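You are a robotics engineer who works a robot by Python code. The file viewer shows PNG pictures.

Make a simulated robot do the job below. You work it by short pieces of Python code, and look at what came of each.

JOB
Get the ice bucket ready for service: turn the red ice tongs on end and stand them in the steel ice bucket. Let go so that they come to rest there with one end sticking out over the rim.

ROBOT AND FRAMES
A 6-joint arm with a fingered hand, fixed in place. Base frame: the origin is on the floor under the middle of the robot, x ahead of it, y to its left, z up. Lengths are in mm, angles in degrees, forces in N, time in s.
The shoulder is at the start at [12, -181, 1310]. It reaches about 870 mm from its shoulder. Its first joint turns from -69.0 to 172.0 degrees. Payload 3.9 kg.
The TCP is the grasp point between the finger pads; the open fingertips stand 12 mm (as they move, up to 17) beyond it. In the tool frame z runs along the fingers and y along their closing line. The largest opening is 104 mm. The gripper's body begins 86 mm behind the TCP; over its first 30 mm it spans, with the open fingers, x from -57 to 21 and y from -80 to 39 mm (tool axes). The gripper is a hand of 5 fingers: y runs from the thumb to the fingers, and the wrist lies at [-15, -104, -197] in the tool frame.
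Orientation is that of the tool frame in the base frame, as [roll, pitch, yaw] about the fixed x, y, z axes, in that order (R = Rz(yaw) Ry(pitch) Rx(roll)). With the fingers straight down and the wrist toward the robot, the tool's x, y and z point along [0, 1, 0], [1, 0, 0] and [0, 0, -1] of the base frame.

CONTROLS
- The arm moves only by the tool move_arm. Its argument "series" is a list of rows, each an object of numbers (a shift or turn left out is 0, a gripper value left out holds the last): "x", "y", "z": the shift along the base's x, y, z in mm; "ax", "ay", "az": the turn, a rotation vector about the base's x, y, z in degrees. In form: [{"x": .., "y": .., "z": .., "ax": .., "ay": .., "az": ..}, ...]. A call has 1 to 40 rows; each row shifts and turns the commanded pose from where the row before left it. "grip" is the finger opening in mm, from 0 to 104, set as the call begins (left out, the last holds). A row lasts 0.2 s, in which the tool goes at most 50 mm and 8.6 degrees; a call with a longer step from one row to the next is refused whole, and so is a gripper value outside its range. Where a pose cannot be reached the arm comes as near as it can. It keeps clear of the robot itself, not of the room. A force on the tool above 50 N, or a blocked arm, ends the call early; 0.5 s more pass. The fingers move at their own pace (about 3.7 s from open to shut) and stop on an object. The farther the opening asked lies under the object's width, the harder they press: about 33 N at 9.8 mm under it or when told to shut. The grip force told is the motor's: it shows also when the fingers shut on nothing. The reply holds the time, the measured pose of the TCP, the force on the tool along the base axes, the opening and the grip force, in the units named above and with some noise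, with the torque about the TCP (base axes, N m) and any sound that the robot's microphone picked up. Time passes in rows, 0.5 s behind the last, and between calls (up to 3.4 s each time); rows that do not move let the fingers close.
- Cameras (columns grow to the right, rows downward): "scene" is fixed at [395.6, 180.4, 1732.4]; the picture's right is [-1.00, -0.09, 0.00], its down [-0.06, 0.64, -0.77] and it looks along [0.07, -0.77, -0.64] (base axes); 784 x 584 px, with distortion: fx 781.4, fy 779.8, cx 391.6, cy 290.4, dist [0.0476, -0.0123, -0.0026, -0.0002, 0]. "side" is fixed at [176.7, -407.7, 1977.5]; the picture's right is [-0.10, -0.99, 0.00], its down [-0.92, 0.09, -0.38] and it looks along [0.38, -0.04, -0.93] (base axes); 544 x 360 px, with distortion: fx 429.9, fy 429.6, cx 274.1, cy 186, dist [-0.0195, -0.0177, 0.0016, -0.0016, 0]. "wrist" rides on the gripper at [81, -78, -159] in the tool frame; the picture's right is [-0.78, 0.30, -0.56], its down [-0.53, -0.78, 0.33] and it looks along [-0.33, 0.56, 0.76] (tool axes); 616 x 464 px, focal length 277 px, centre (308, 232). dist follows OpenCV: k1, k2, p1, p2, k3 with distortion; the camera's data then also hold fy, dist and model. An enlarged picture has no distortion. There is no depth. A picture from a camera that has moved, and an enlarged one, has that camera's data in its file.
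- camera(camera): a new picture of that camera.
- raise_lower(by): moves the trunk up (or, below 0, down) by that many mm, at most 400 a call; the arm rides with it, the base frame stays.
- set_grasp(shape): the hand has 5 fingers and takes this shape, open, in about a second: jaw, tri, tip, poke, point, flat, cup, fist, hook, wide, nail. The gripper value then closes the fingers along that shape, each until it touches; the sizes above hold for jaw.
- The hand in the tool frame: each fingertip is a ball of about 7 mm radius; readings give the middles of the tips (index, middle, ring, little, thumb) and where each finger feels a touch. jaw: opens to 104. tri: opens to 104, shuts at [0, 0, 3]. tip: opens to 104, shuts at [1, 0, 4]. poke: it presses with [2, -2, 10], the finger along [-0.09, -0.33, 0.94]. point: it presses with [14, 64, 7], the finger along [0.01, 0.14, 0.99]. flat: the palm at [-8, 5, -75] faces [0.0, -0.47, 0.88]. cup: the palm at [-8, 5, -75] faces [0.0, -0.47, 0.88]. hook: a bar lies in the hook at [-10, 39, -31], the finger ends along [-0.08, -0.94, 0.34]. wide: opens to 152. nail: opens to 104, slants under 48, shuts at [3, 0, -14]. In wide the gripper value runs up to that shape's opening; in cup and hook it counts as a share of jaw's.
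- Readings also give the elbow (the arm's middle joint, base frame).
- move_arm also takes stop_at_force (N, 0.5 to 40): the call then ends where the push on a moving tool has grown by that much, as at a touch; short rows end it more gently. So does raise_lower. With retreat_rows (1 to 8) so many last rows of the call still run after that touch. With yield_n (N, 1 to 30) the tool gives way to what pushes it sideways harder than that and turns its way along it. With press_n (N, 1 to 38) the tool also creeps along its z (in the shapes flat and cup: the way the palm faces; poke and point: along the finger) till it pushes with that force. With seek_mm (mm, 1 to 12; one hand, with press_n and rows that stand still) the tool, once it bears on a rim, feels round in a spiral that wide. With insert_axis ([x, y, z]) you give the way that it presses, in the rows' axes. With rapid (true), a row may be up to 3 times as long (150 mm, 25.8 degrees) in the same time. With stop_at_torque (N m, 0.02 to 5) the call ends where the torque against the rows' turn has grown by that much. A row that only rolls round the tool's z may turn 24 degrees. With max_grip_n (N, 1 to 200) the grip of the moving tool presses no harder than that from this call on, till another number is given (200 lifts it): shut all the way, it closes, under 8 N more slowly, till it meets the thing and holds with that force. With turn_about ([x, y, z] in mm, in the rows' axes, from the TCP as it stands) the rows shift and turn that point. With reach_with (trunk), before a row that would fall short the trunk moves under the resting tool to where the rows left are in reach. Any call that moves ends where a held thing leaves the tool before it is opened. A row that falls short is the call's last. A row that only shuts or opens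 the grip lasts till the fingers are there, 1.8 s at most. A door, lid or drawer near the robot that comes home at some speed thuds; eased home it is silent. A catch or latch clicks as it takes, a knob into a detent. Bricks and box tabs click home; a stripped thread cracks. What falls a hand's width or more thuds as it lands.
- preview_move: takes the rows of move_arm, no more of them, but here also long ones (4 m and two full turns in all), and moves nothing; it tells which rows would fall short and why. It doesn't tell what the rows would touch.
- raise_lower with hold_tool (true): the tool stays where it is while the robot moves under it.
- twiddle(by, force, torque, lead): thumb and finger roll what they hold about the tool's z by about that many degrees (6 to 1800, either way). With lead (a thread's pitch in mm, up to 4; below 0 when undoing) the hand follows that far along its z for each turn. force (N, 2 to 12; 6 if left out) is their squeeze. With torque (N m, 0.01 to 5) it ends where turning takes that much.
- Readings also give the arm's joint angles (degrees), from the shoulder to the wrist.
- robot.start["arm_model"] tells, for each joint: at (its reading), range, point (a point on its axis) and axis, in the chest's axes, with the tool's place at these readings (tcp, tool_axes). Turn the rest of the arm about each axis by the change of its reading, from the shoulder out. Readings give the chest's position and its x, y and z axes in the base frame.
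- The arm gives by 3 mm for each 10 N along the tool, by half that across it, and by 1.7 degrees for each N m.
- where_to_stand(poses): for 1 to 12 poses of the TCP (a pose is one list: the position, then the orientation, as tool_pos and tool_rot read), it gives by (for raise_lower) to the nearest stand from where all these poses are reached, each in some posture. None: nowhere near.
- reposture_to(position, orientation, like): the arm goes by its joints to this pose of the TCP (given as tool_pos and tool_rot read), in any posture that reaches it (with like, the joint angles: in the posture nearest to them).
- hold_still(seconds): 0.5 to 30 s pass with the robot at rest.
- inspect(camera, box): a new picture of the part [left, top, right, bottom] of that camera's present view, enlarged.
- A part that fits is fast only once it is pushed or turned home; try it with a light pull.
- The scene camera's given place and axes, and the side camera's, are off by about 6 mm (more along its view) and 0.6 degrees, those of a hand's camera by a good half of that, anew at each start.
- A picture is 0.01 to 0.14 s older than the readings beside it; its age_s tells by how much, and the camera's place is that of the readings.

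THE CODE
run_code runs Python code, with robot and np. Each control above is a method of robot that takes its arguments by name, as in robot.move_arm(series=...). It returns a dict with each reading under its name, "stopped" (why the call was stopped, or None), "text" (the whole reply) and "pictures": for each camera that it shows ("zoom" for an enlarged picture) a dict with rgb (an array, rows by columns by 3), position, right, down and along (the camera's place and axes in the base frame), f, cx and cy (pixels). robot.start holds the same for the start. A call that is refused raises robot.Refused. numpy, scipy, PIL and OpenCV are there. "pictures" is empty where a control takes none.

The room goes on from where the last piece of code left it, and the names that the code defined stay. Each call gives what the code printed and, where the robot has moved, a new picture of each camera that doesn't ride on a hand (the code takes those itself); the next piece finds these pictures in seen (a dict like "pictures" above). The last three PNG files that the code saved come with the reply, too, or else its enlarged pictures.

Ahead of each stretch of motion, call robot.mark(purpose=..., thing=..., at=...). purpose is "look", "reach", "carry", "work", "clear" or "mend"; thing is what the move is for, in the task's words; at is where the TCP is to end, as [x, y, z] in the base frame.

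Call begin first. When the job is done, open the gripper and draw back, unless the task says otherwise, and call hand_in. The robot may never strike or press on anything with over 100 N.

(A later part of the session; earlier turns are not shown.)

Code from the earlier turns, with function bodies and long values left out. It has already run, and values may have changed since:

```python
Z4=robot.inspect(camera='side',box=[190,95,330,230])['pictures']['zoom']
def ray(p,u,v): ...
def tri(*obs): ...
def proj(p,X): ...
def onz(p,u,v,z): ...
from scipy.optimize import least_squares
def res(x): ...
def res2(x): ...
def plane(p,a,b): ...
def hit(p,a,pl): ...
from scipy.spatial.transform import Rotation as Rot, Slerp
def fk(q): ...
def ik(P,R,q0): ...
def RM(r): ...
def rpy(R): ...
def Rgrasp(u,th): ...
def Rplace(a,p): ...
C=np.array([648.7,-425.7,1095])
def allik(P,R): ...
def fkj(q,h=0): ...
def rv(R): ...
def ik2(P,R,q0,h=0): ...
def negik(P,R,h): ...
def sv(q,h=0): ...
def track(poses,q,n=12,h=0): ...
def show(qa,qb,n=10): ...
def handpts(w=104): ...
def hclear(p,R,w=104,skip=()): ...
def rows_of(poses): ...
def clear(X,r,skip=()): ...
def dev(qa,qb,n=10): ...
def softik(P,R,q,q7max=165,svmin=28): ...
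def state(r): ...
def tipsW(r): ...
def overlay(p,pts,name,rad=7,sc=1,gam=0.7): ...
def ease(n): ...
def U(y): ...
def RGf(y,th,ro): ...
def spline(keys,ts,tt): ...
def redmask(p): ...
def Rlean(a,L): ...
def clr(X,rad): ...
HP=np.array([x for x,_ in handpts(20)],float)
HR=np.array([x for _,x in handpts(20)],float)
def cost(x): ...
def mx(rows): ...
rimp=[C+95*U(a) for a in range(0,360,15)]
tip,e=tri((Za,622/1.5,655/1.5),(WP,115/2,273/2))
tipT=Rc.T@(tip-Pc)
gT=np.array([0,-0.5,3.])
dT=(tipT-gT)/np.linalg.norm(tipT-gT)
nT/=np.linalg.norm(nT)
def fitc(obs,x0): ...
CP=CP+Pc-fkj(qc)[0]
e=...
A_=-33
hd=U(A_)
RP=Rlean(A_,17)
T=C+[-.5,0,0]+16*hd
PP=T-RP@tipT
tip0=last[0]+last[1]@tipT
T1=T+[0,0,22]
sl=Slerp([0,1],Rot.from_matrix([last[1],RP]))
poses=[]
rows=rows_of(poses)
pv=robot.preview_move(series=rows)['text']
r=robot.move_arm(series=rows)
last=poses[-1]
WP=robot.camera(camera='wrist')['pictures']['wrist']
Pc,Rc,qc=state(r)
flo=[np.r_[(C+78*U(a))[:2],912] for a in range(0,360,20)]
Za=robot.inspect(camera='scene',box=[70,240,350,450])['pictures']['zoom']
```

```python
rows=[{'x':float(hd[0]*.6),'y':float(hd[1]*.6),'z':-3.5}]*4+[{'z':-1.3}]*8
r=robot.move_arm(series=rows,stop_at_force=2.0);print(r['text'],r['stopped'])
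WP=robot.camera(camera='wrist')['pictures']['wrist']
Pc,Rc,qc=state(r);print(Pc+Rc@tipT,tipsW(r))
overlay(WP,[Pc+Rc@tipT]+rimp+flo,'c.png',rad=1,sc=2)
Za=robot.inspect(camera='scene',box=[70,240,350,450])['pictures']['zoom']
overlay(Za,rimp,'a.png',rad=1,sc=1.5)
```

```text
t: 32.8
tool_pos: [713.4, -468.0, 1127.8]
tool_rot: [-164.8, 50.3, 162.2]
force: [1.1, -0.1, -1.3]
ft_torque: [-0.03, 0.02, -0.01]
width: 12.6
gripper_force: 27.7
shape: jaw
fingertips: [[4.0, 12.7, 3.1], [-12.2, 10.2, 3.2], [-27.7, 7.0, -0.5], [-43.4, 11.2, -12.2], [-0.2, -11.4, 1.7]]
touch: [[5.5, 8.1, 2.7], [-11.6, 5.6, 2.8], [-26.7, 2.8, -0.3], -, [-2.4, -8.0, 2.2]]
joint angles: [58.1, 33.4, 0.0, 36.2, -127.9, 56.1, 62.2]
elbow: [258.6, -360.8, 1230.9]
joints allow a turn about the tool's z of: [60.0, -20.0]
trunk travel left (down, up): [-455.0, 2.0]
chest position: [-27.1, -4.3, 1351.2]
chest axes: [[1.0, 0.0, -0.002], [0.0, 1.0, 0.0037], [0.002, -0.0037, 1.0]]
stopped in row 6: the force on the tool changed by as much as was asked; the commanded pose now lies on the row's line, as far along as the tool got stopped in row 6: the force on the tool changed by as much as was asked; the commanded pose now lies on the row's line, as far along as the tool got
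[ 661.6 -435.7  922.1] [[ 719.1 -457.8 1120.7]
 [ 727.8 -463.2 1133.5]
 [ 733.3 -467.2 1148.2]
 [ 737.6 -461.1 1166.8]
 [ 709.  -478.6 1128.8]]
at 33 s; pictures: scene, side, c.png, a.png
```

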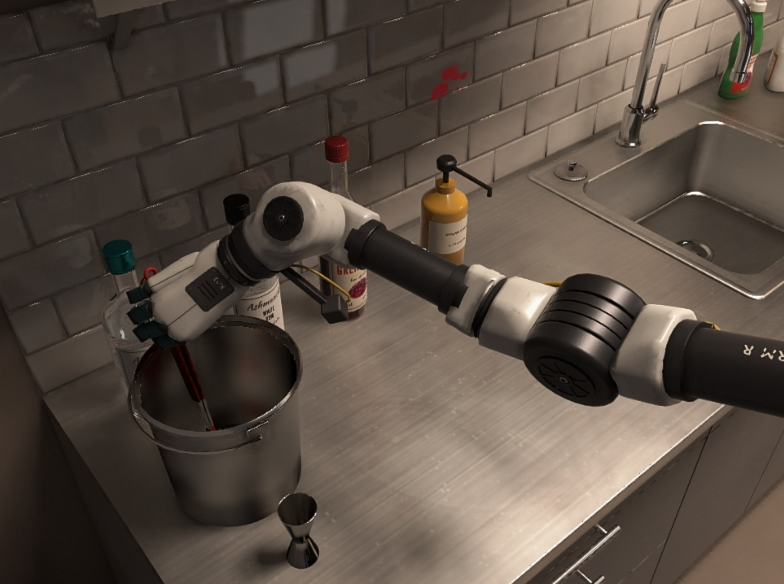

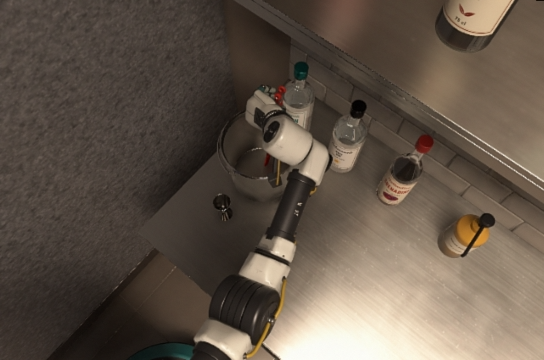

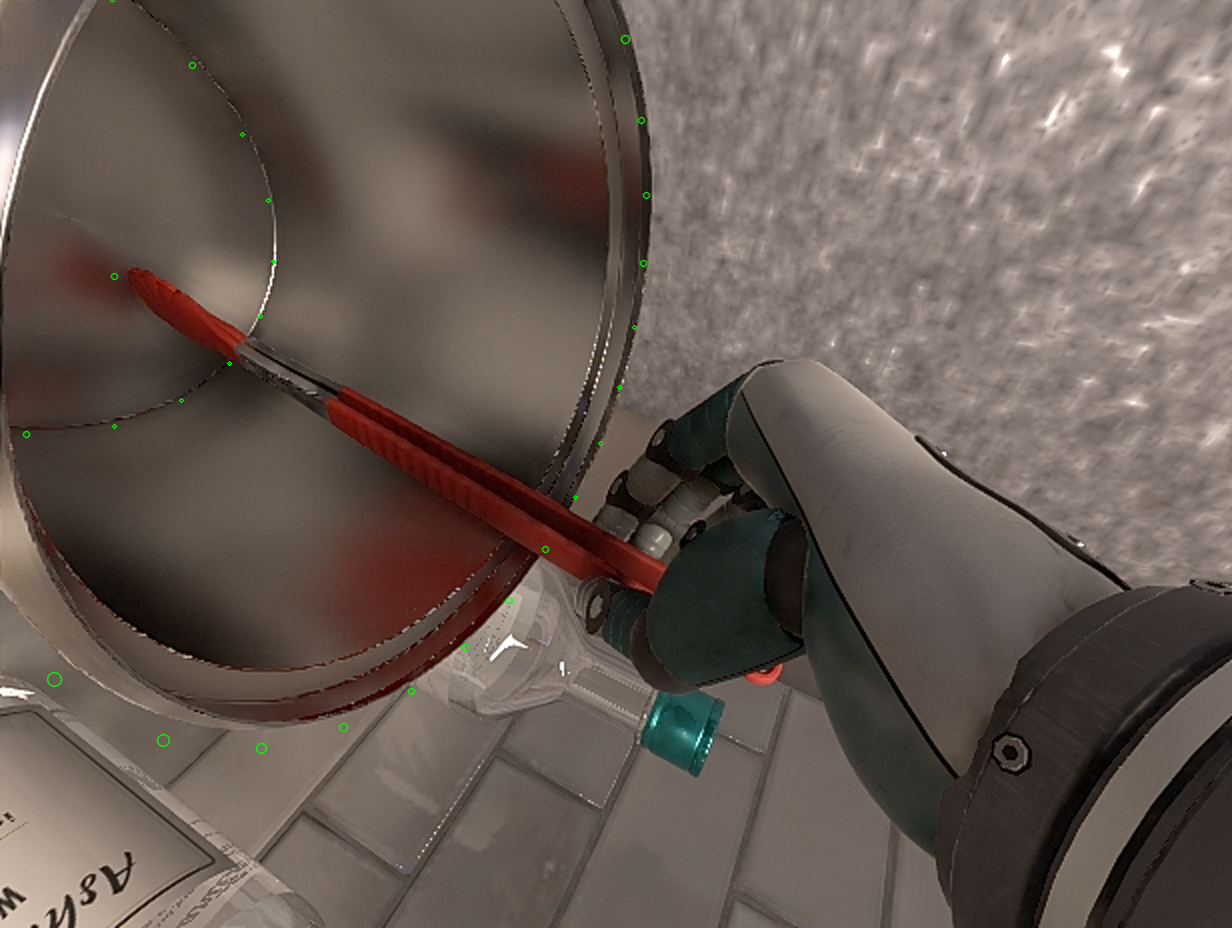

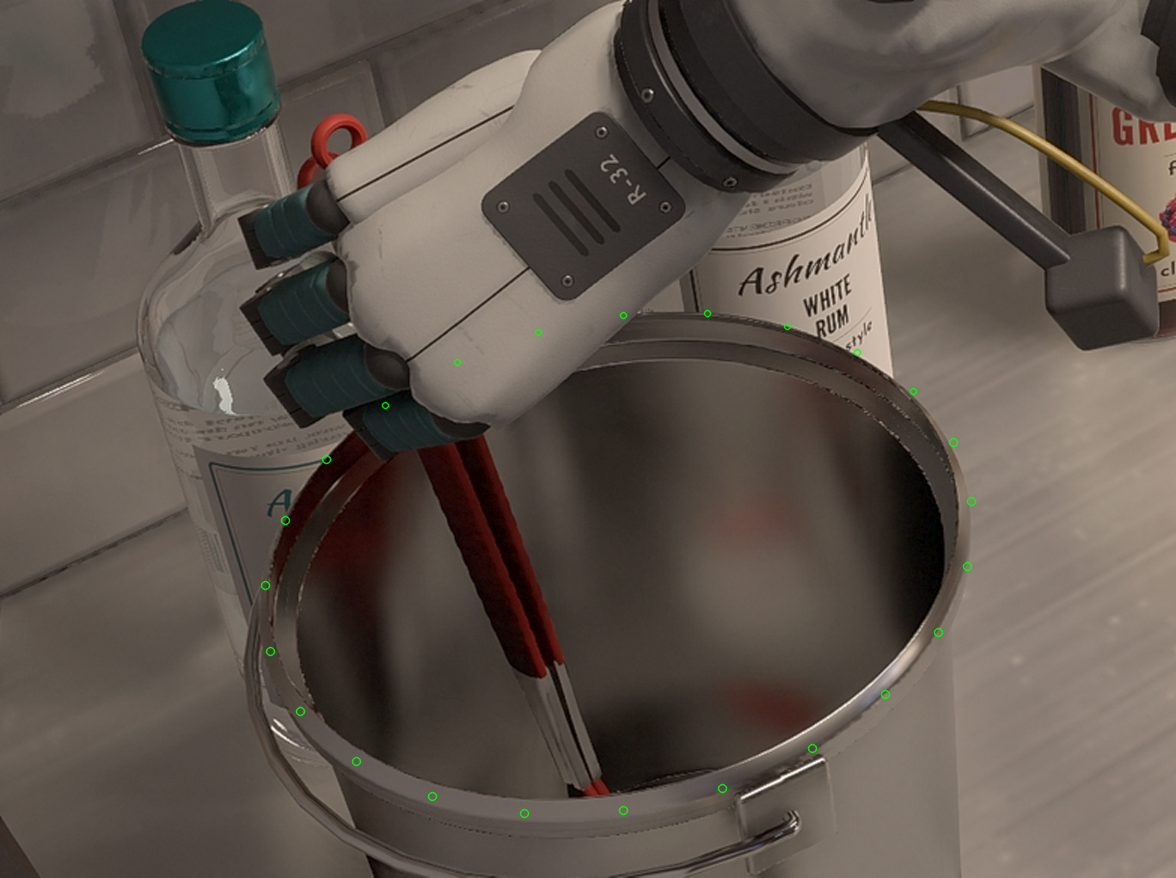

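```python
Zw=robot.inspect(camera='wrist',box=[0,80,160,200])['pictures']['zoom']
Zs=robot.inspect(camera='side',box=[215,125,305,185])['pictures']['zoom']
neck,e=tri((Za,594/1.5,783/1.5),(WP,238/2,345/2));slv,e_=tri((Za,541/1.5,668/1.5),(WP,334/2,401/2));print(neck,e,slv,e_)
d=(neck-(Pc+Rc@gT));d/=np.linalg.norm(d);tp=neck+56*d;print('tip',tp,'lean',np.degrees(np.arccos(-d[2])))
pts=[tp]
for s_ in (0,20,40,56):
    x=tp-s_*d;x[2]=2*912-x[2];pts.append(x)
overlay(Zw,pts,'a.png',rad=1,sc=1.7);overlay(Zs,pts,'b.png',rad=1,sc=2)
```

```text
[ 679.5 -443.   971. ] [0.7479187768377992, 0.7479187768377027] [ 690.8 -449.7 1012.6] [1.5001722685751067, 1.500172268575128]
tip [ 667.1 -433.7  917.2] lean 16.029834149424012
at 33 s; pictures: a.png, b.png
```

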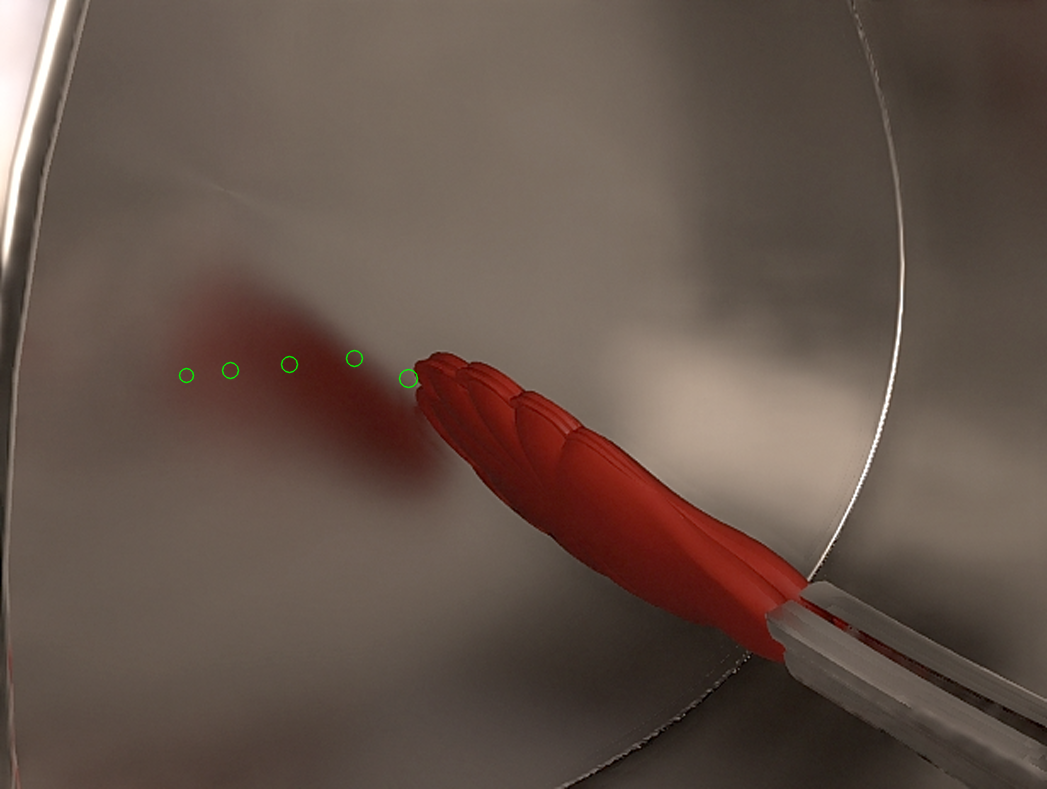

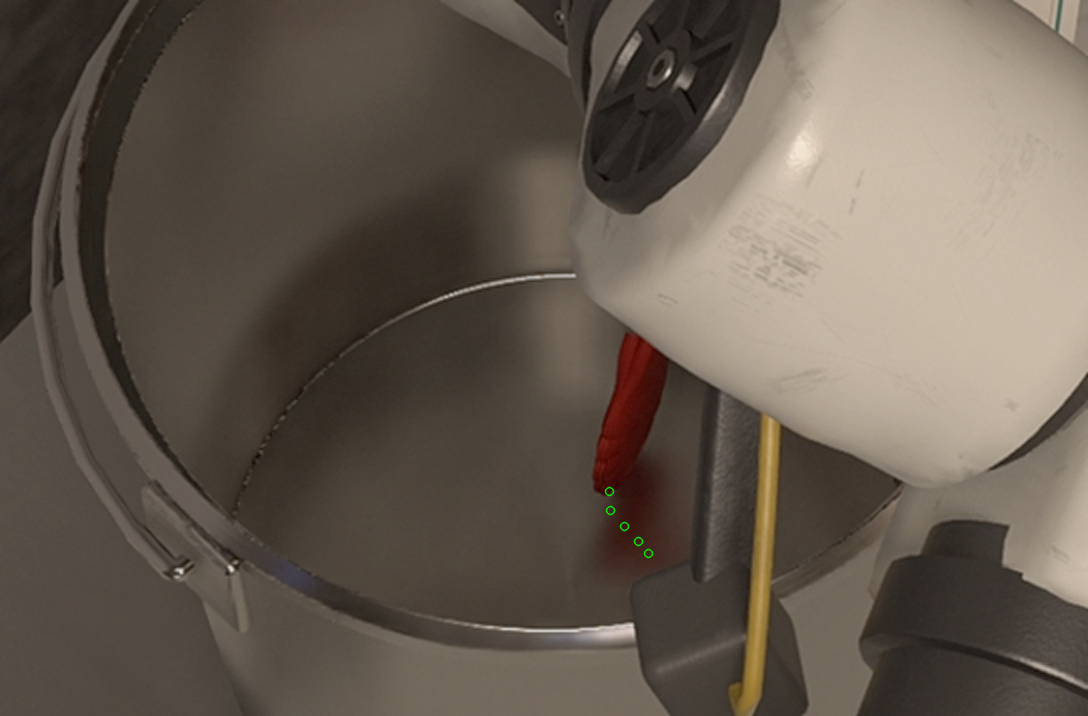

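```python
r=robot.move_arm(series=[{'x':float(hd[0]*1.5),'y':float(hd[1]*1.5),'z':-1.8}]*2);print(r['tool_pos'],r['force'],r['ft_torque'])
robot.mark(purpose='clear',thing='red ice tongs',at=r['tool_pos'])
r=robot.move_arm(series=[{}]*7,grip=48);print(r['text'])
WP=robot.camera(camera='wrist')['pictures']['wrist']
Pc,Rc,qc=state(r);print(tipsW(r))
overlay(WP,[],'c.png',rad=1,sc=2)
Zs=robot.inspect(camera='side',box=[190,65,380,190])['pictures']['zoom'];overlay(Zs,[],'b.png',sc=2)
```

```text
[715.9, -467.8, 1125.7] [1.1, -0.8, 4.0] [-0.02, -0.03, 0.01]
t: 37.0
tool_pos: [715.8, -467.9, 1125.4]
tool_rot: [-165.0, 50.5, 162.0]
force: [-1.0, 1.1, -1.0]
mean force: [0.36, 0.04, 0.53]
ft_torque: [-0.01, 0.0, -0.01]
width: 48.8
gripper_force: 0.0
shape: jaw
fingertips: [[5.7, 31.4, 4.7], [-10.7, 31.8, 4.3], [-27.9, 31.4, 0.2], [-42.7, 33.4, -12.8], [-0.1, -32.0, 3.4]]
joint angles: [58.9, 33.2, 0.0, 34.2, -127.6, 55.2, 60.8]
elbow: [265.0, -360.6, 1236.9]
joints allow a turn about the tool's z of: [60.0, -20.0]
trunk travel left (down, up): [-455.0, 2.0]
chest position: [-28.0, -4.8, 1352.2]
chest axes: [[1.0, 0.0, -0.0019], [0.0, 1.0, 0.0036], [0.0019, -0.0036, 1.0]]
[[ 730.6 -442.1 1112.9]
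 [ 740.5 -444.8 1125.8]
 [ 748.1 -446.6 1141.6]
 [ 749.9 -441.6 1160.7]
 [ 702.4 -497.  1128.7]]
at 37 s; pictures: scene, side, c.png, b.png
```

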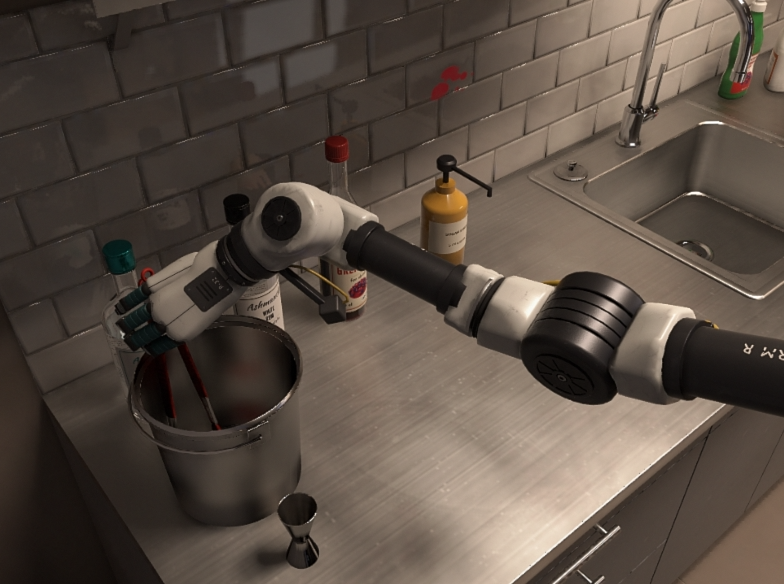

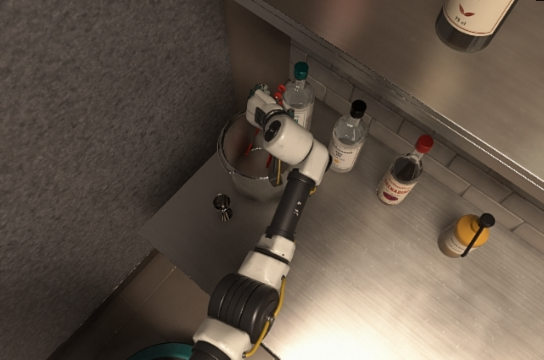

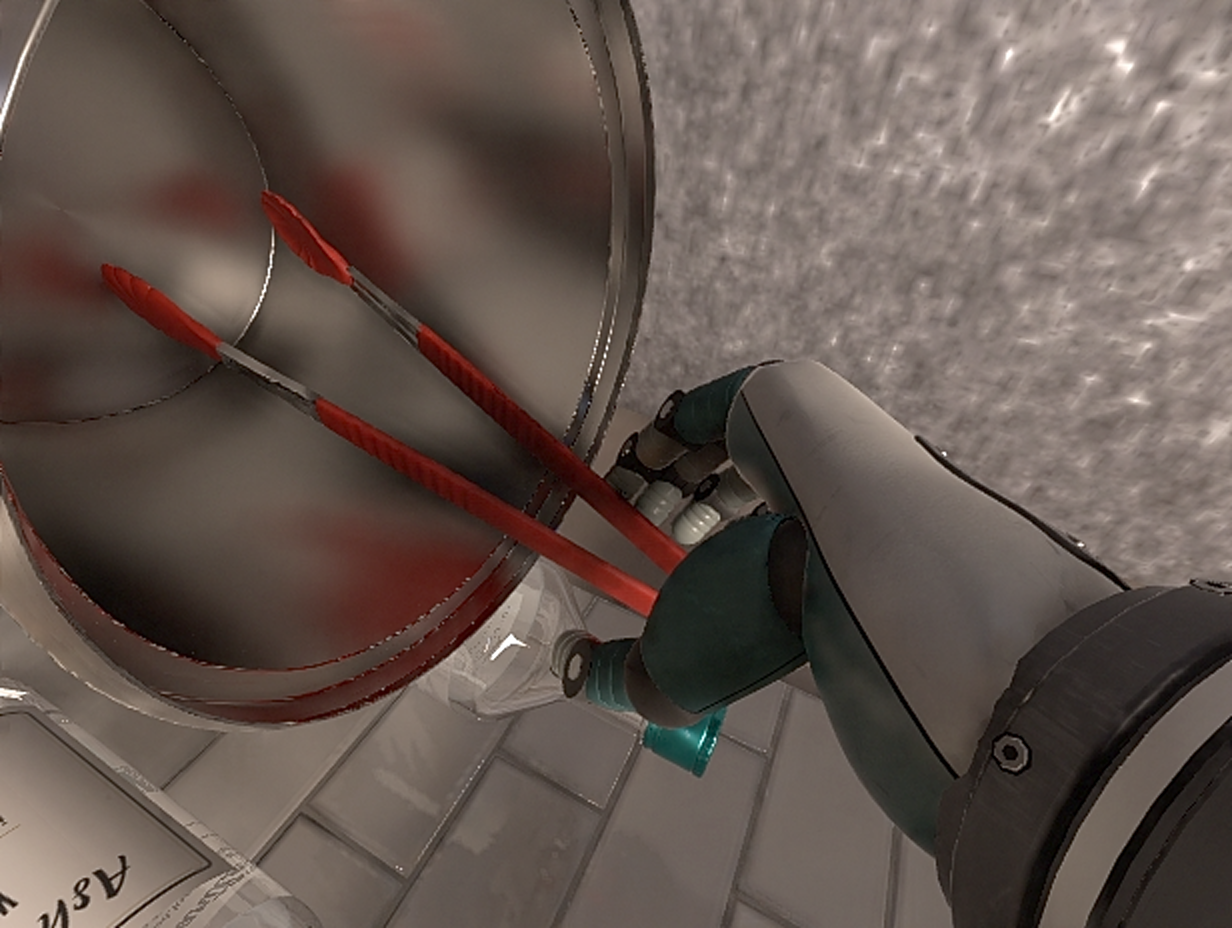

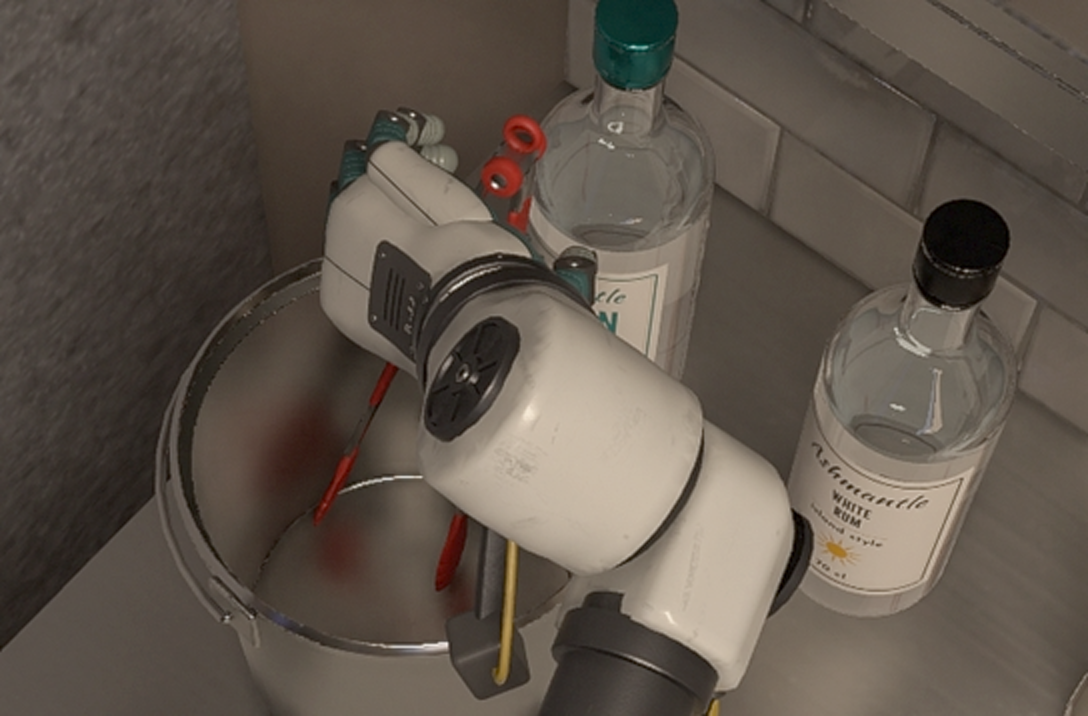

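```python
Za=robot.inspect(camera='scene',box=[70,240,350,450])['pictures']['zoom'];overlay(Za,[],'a.png',sc=1.5,gam=.55)
Zw=robot.inspect(camera='wrist',box=[240,190,400,350])['pictures']['zoom'];overlay(Zw,[],'c.png',sc=1.7,gam=.55)
t1,e=tri((Zs,318/2,523/2),(WP,265/2,193/2));t2,e_=tri((Zs,440/2,589/2),(WP,103/2,267/2));print(t1,e,t2,e_,np.linalg.norm(t1-t2))
ys,xs=np.nonzero(redmask(Za)[:200,:330]);print(xs.min(),xs.max(),ys.min(),ys.max())
k=ys.argmin();top,e=tri((Za,xs[ys==ys.min()].mean(),ys.min()),(Zs,523/2,117/2));print(top,e,Rc.T@(top-Pc))
for t_ in (t1,t2):
    print([Rc.T@(top+(t_-top)*s/280-Pc) for s in (20,45,70)])
```

```text
[ 693.8 -382.5  935.1] [0.15003451317279135, 0.15003451317281627] [ 655.2 -437.1  932.9] [0.3011714586064703, 0.3011714586064735] 66.84952105609541
193 236 78 126
[ 729.5 -479.7 1194.4] [0.1893234584902798, 0.18932345849002433] [-63.9 -14.8 -28.2]
[array([-46.7,  -7.1, -21.7]), array([-25.2,   2.6, -13.6]), array([-3.7, 12.3, -5.5])]
[array([-45.6, -11.7, -21.5]), array([-22.9,  -7.9, -13.1]), array([-0.1, -4. , -4.8])]
at 37 s; pictures: a.png, c.png
```

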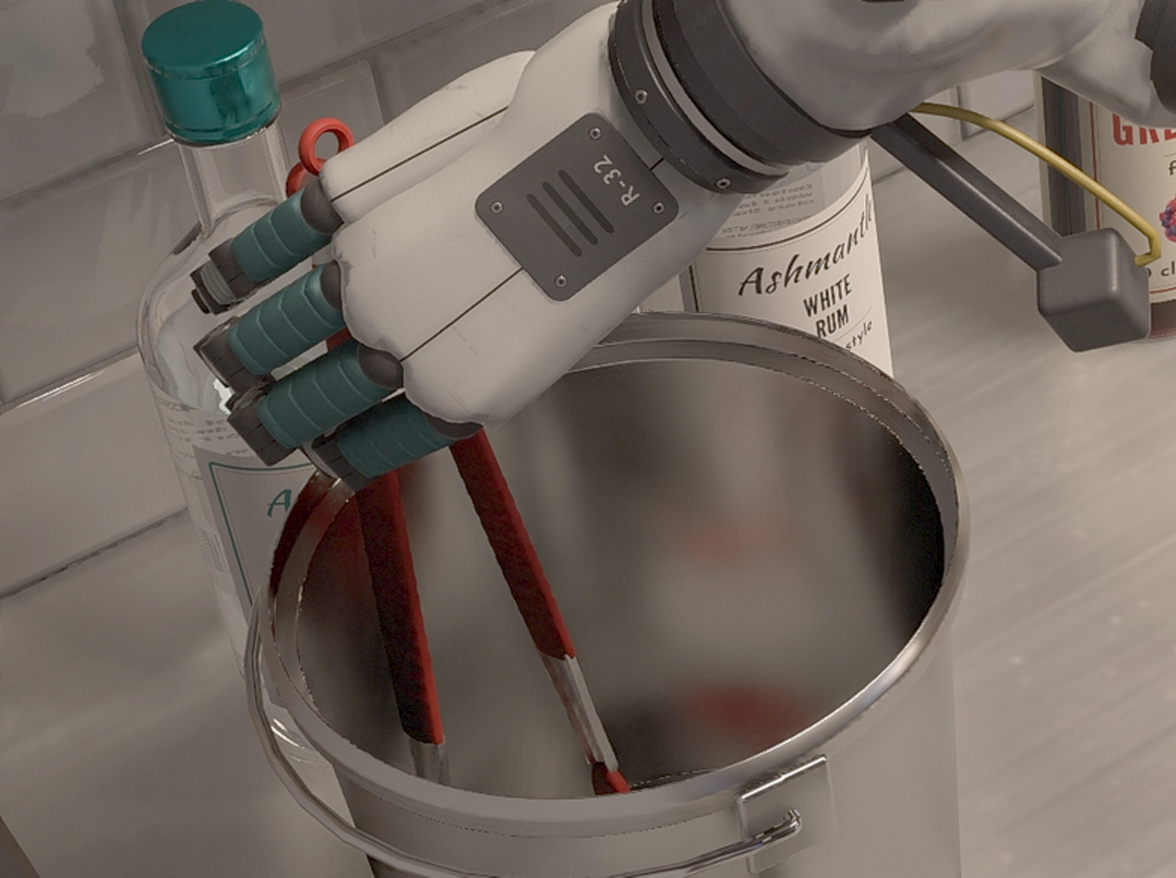

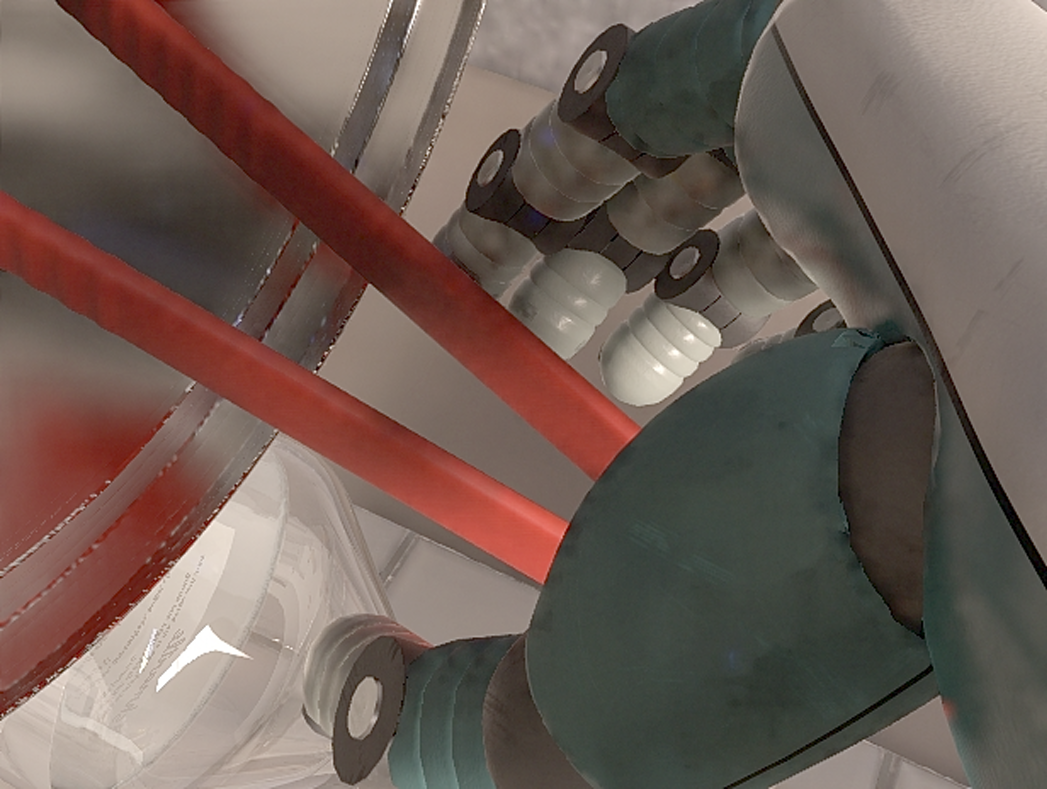

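```python
zt=Rc[:,2];print(zt*10)
END=Pc-150*zt+[-50,10,0]
poses=spline([(Pc,Rc),(Pc-60*zt,Rc),(END,Rc)],[0,.32,1],ease(11))
rows=rows_of(poses);pv=robot.preview_move(series=rows)['text'];print(END,pv,mx(rows),[hclear(*x,70) for x in poses],ik2(END,Rc,qc))
assert pv.startswith('every row')
robot.mark(purpose='clear',thing='red ice tongs',at=[float(v) for v in END])
r=robot.move_arm(series=rows,grip=90);print(r['text'])
WP=robot.camera(camera='wrist')['pictures']['wrist'];overlay(WP,[],'c.png',sc=2)
Za=robot.inspect(camera='scene',box=[50,230,390,540])['pictures']['zoom'];overlay(Za,rimp,'a.png',rad=1,sc=1.5,gam=.6)
Zs=robot.inspect(camera='side',box=[190,65,380,190])['pictures']['zoom'];overlay(Zs,[],'b.png',sc=2)
```

```text
[ 6.3 -4.8 -6.1]
[ 571.5 -386.4 1217.6] every row is in reach
fingertips at the last pose, as now bent (base frame): [[586.0, -361.0, 1203.0], [596.0, -364.0, 1216.0], [604.0, -366.0, 1232.0], [607.0, -361.0, 1250.0], [558.0, -416.0, 1219.0]] (np.float64(25.730763441942315), np.float64(0.0)) [(8, 'bucket'), (11, 'bucket'), (19, 'bucket'), (30, 'bucket'), (43, 'bucket'), (56, 'bucket'), (68, 'bucket'), (79, 'bucket'), (88, 'bucket'), (95, 'bucket'), (99, 'bucket'), (100, 'bucket')] (array([  35.6,   49.4,    0. ,   93.7, -123.4,   74.2,  102.2]), np.float64(2.7847474288855413e-13))
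t: 40.1
tool_pos: [571.0, -387.0, 1214.9]
tool_rot: [-164.9, 49.9, 162.1]
force: [-0.1, -0.4, -0.5]
ft_torque: [-0.05, -0.01, -0.01]
width: 89.6
gripper_force: 0.1
shape: jaw
fingertips: [[5.7, 51.9, 3.5], [-11.3, 51.8, 4.0], [-28.6, 52.6, 0.5], [-43.5, 51.7, -16.4], [1.2, -52.9, 2.8]]
joint angles: [35.8, 49.2, 0.0, 93.2, -123.6, 74.7, 101.7]
elbow: [157.5, -431.4, 1196.5]
joints allow a turn about the tool's z of: [50.0, -50.0]
trunk travel left (down, up): [-455.0, 2.0]
chest position: [-29.1, -3.8, 1351.9]
chest axes: [[1.0, 0.0, -0.001], [0.0, 1.0, 0.0036], [0.001, -0.0036, 1.0]]
at 40 s; pictures: scene, side, c.png, a.png, b.png
```

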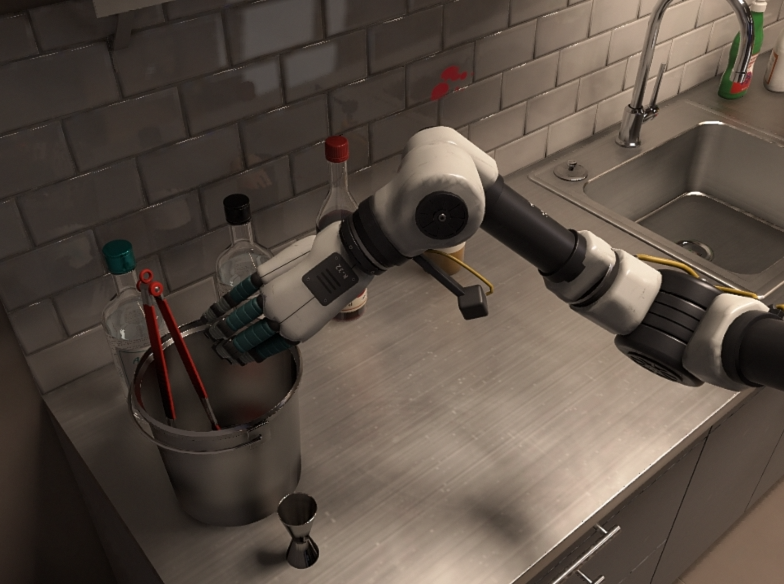

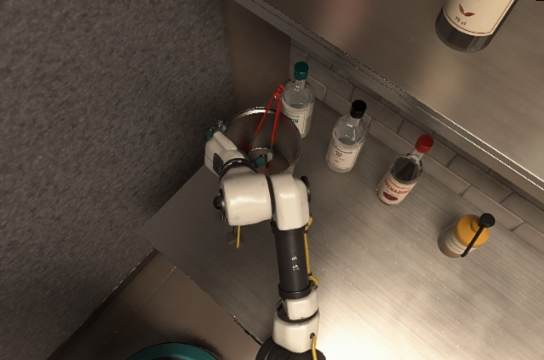

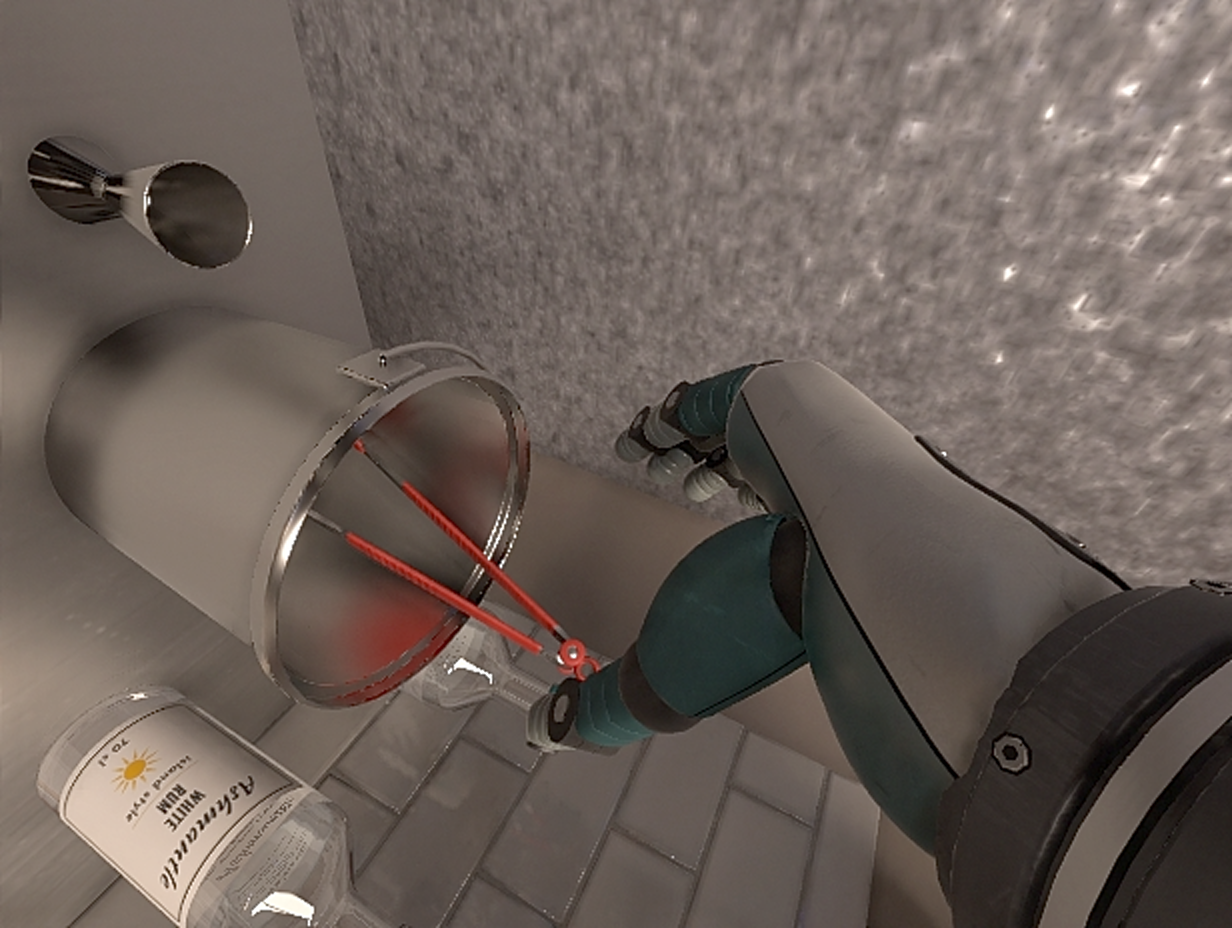

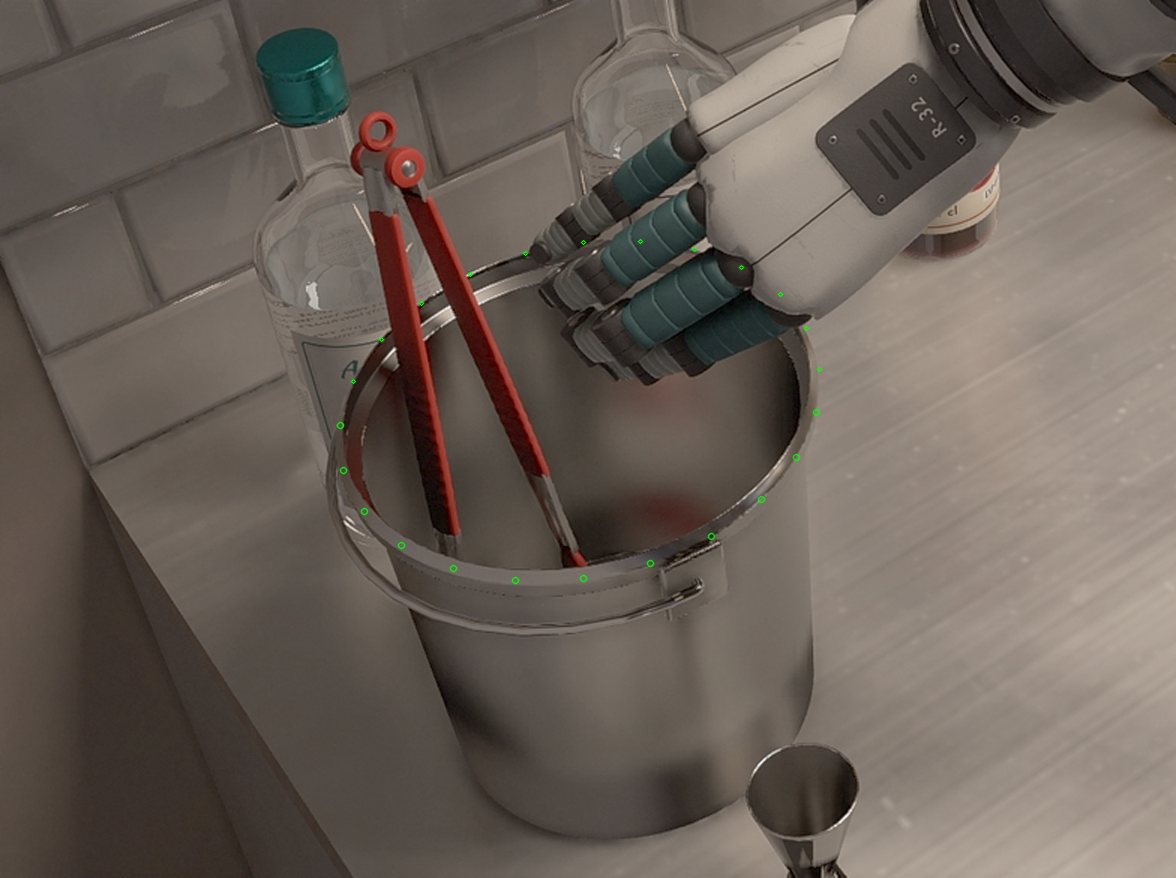

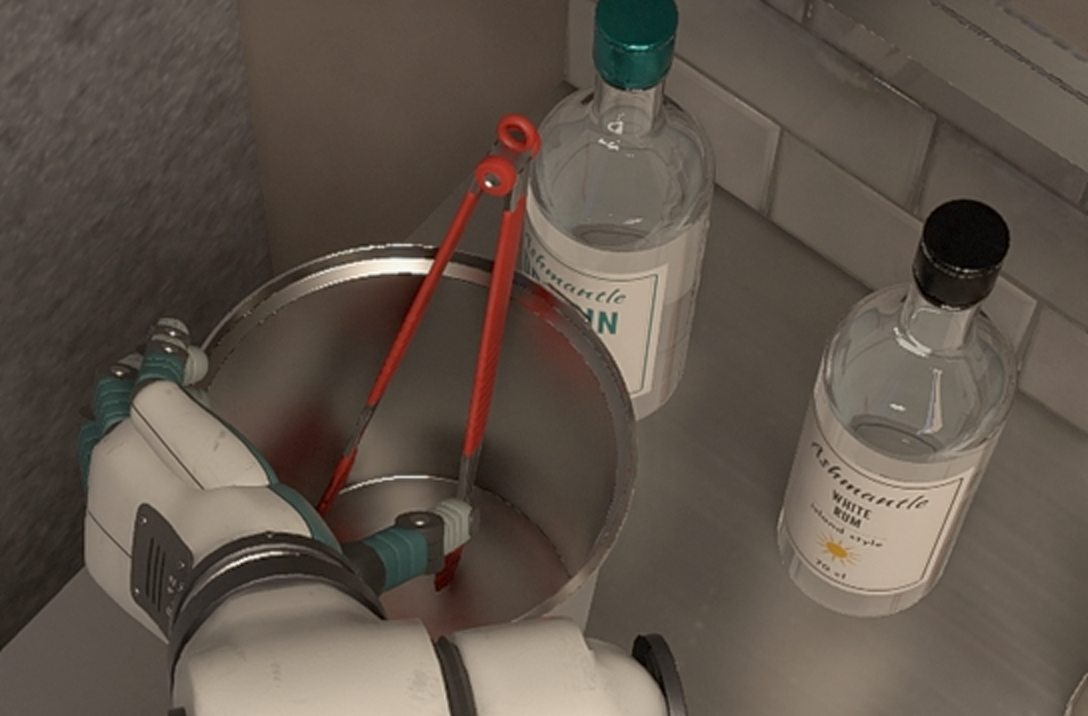

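```python
def topc(Za,Zs):
    ys,xs=np.nonzero(redmask(Za)[:130,:320]);a=(xs[ys<ys.min()+20].mean(),ys.min())
    ys,xs=np.nonzero(redmask(Zs)[:120,200:320]);b=(200+xs[ys<ys.min()+10].mean(),ys.min())
    return tri((Za,*a),(Zs,*b))[0]
print(topc(Za,Zs))
robot.hold_still(seconds=3)
Za2=robot.inspect(camera='scene',box=[50,230,390,540])['pictures']['zoom']
Zs2=robot.inspect(camera='side',box=[190,65,380,190])['pictures']['zoom']
print(topc(Za2,Zs2))
overlay(Za2,rimp,'a.png',rad=1,sc=1.5,gam=.6);overlay(Zs2,[],'b.png',sc=2)
```

```text
[ 730.8 -476.7 1195.4]
[ 730.8 -476.7 1195.4]
at 43 s; pictures: scene, side, a.png, b.png
```

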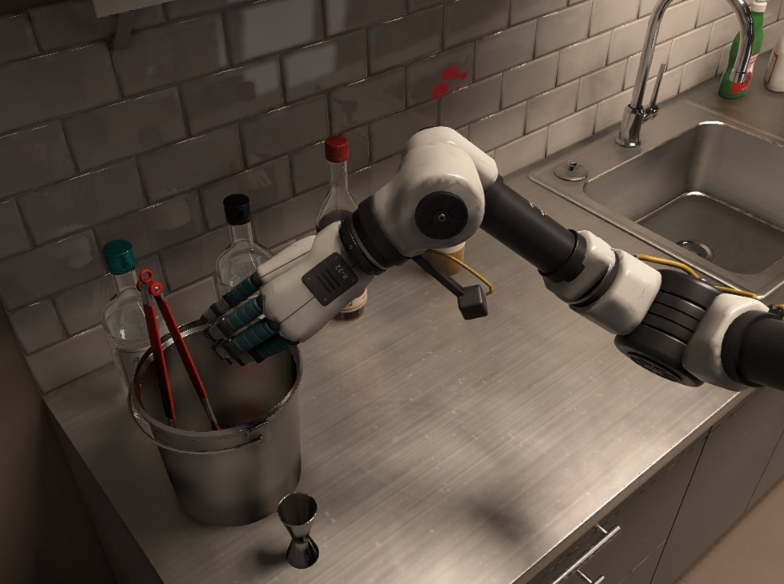

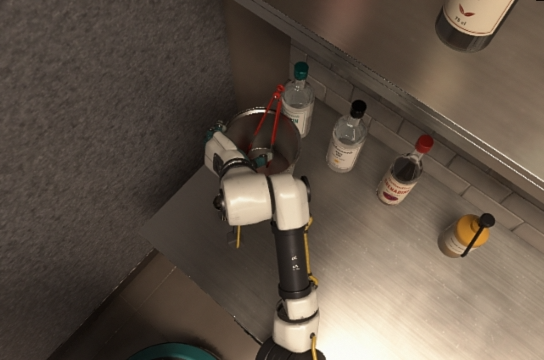

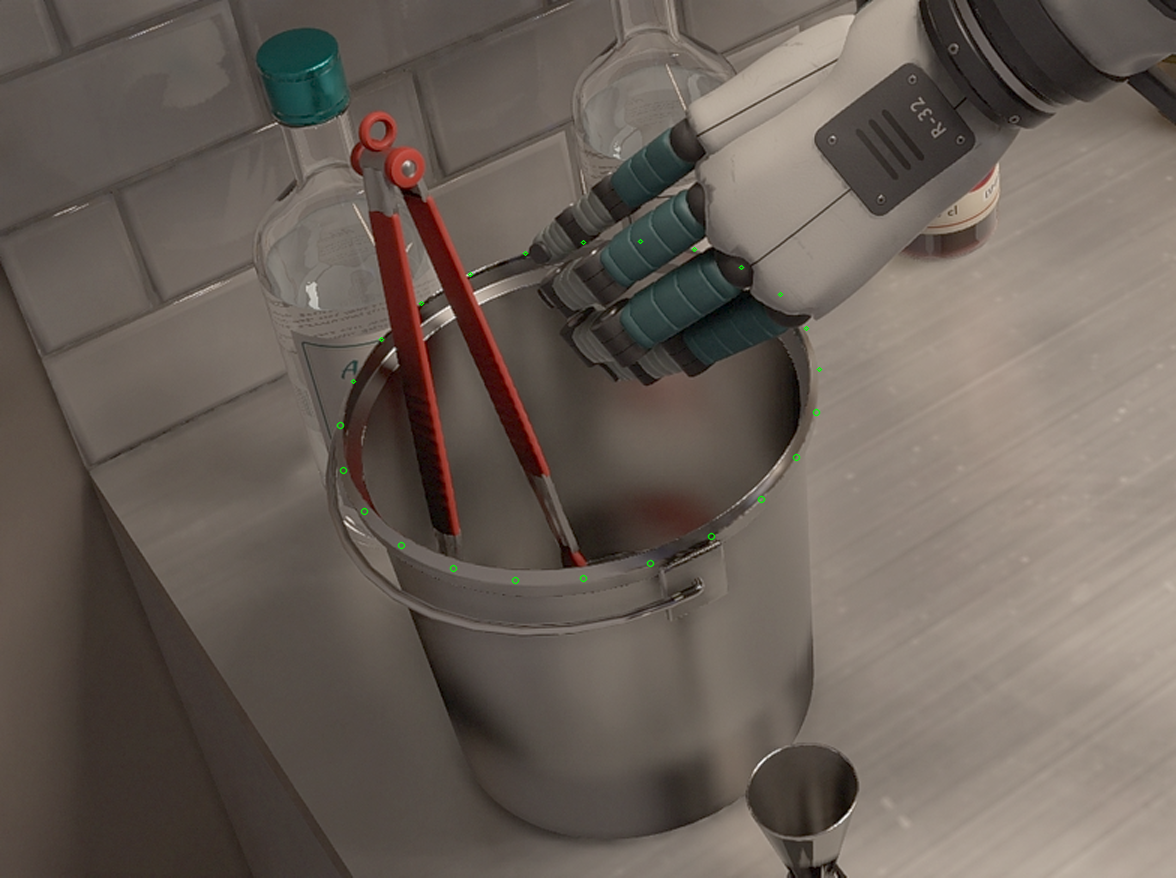

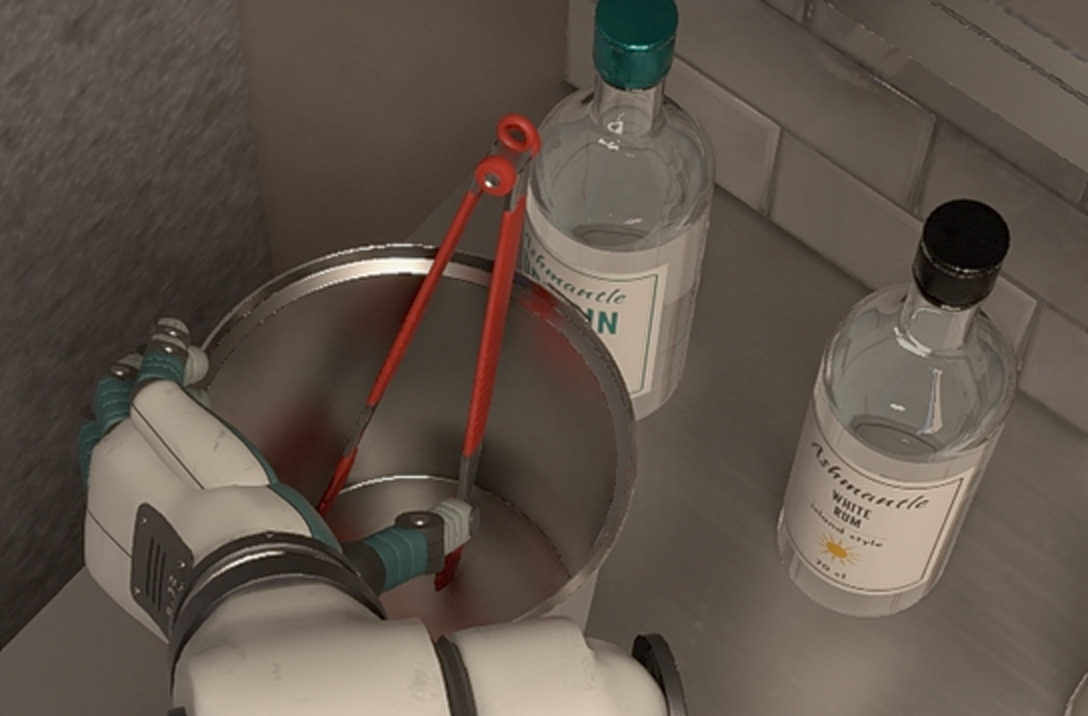

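Request:
hand_in()

```text
Handed in.
```

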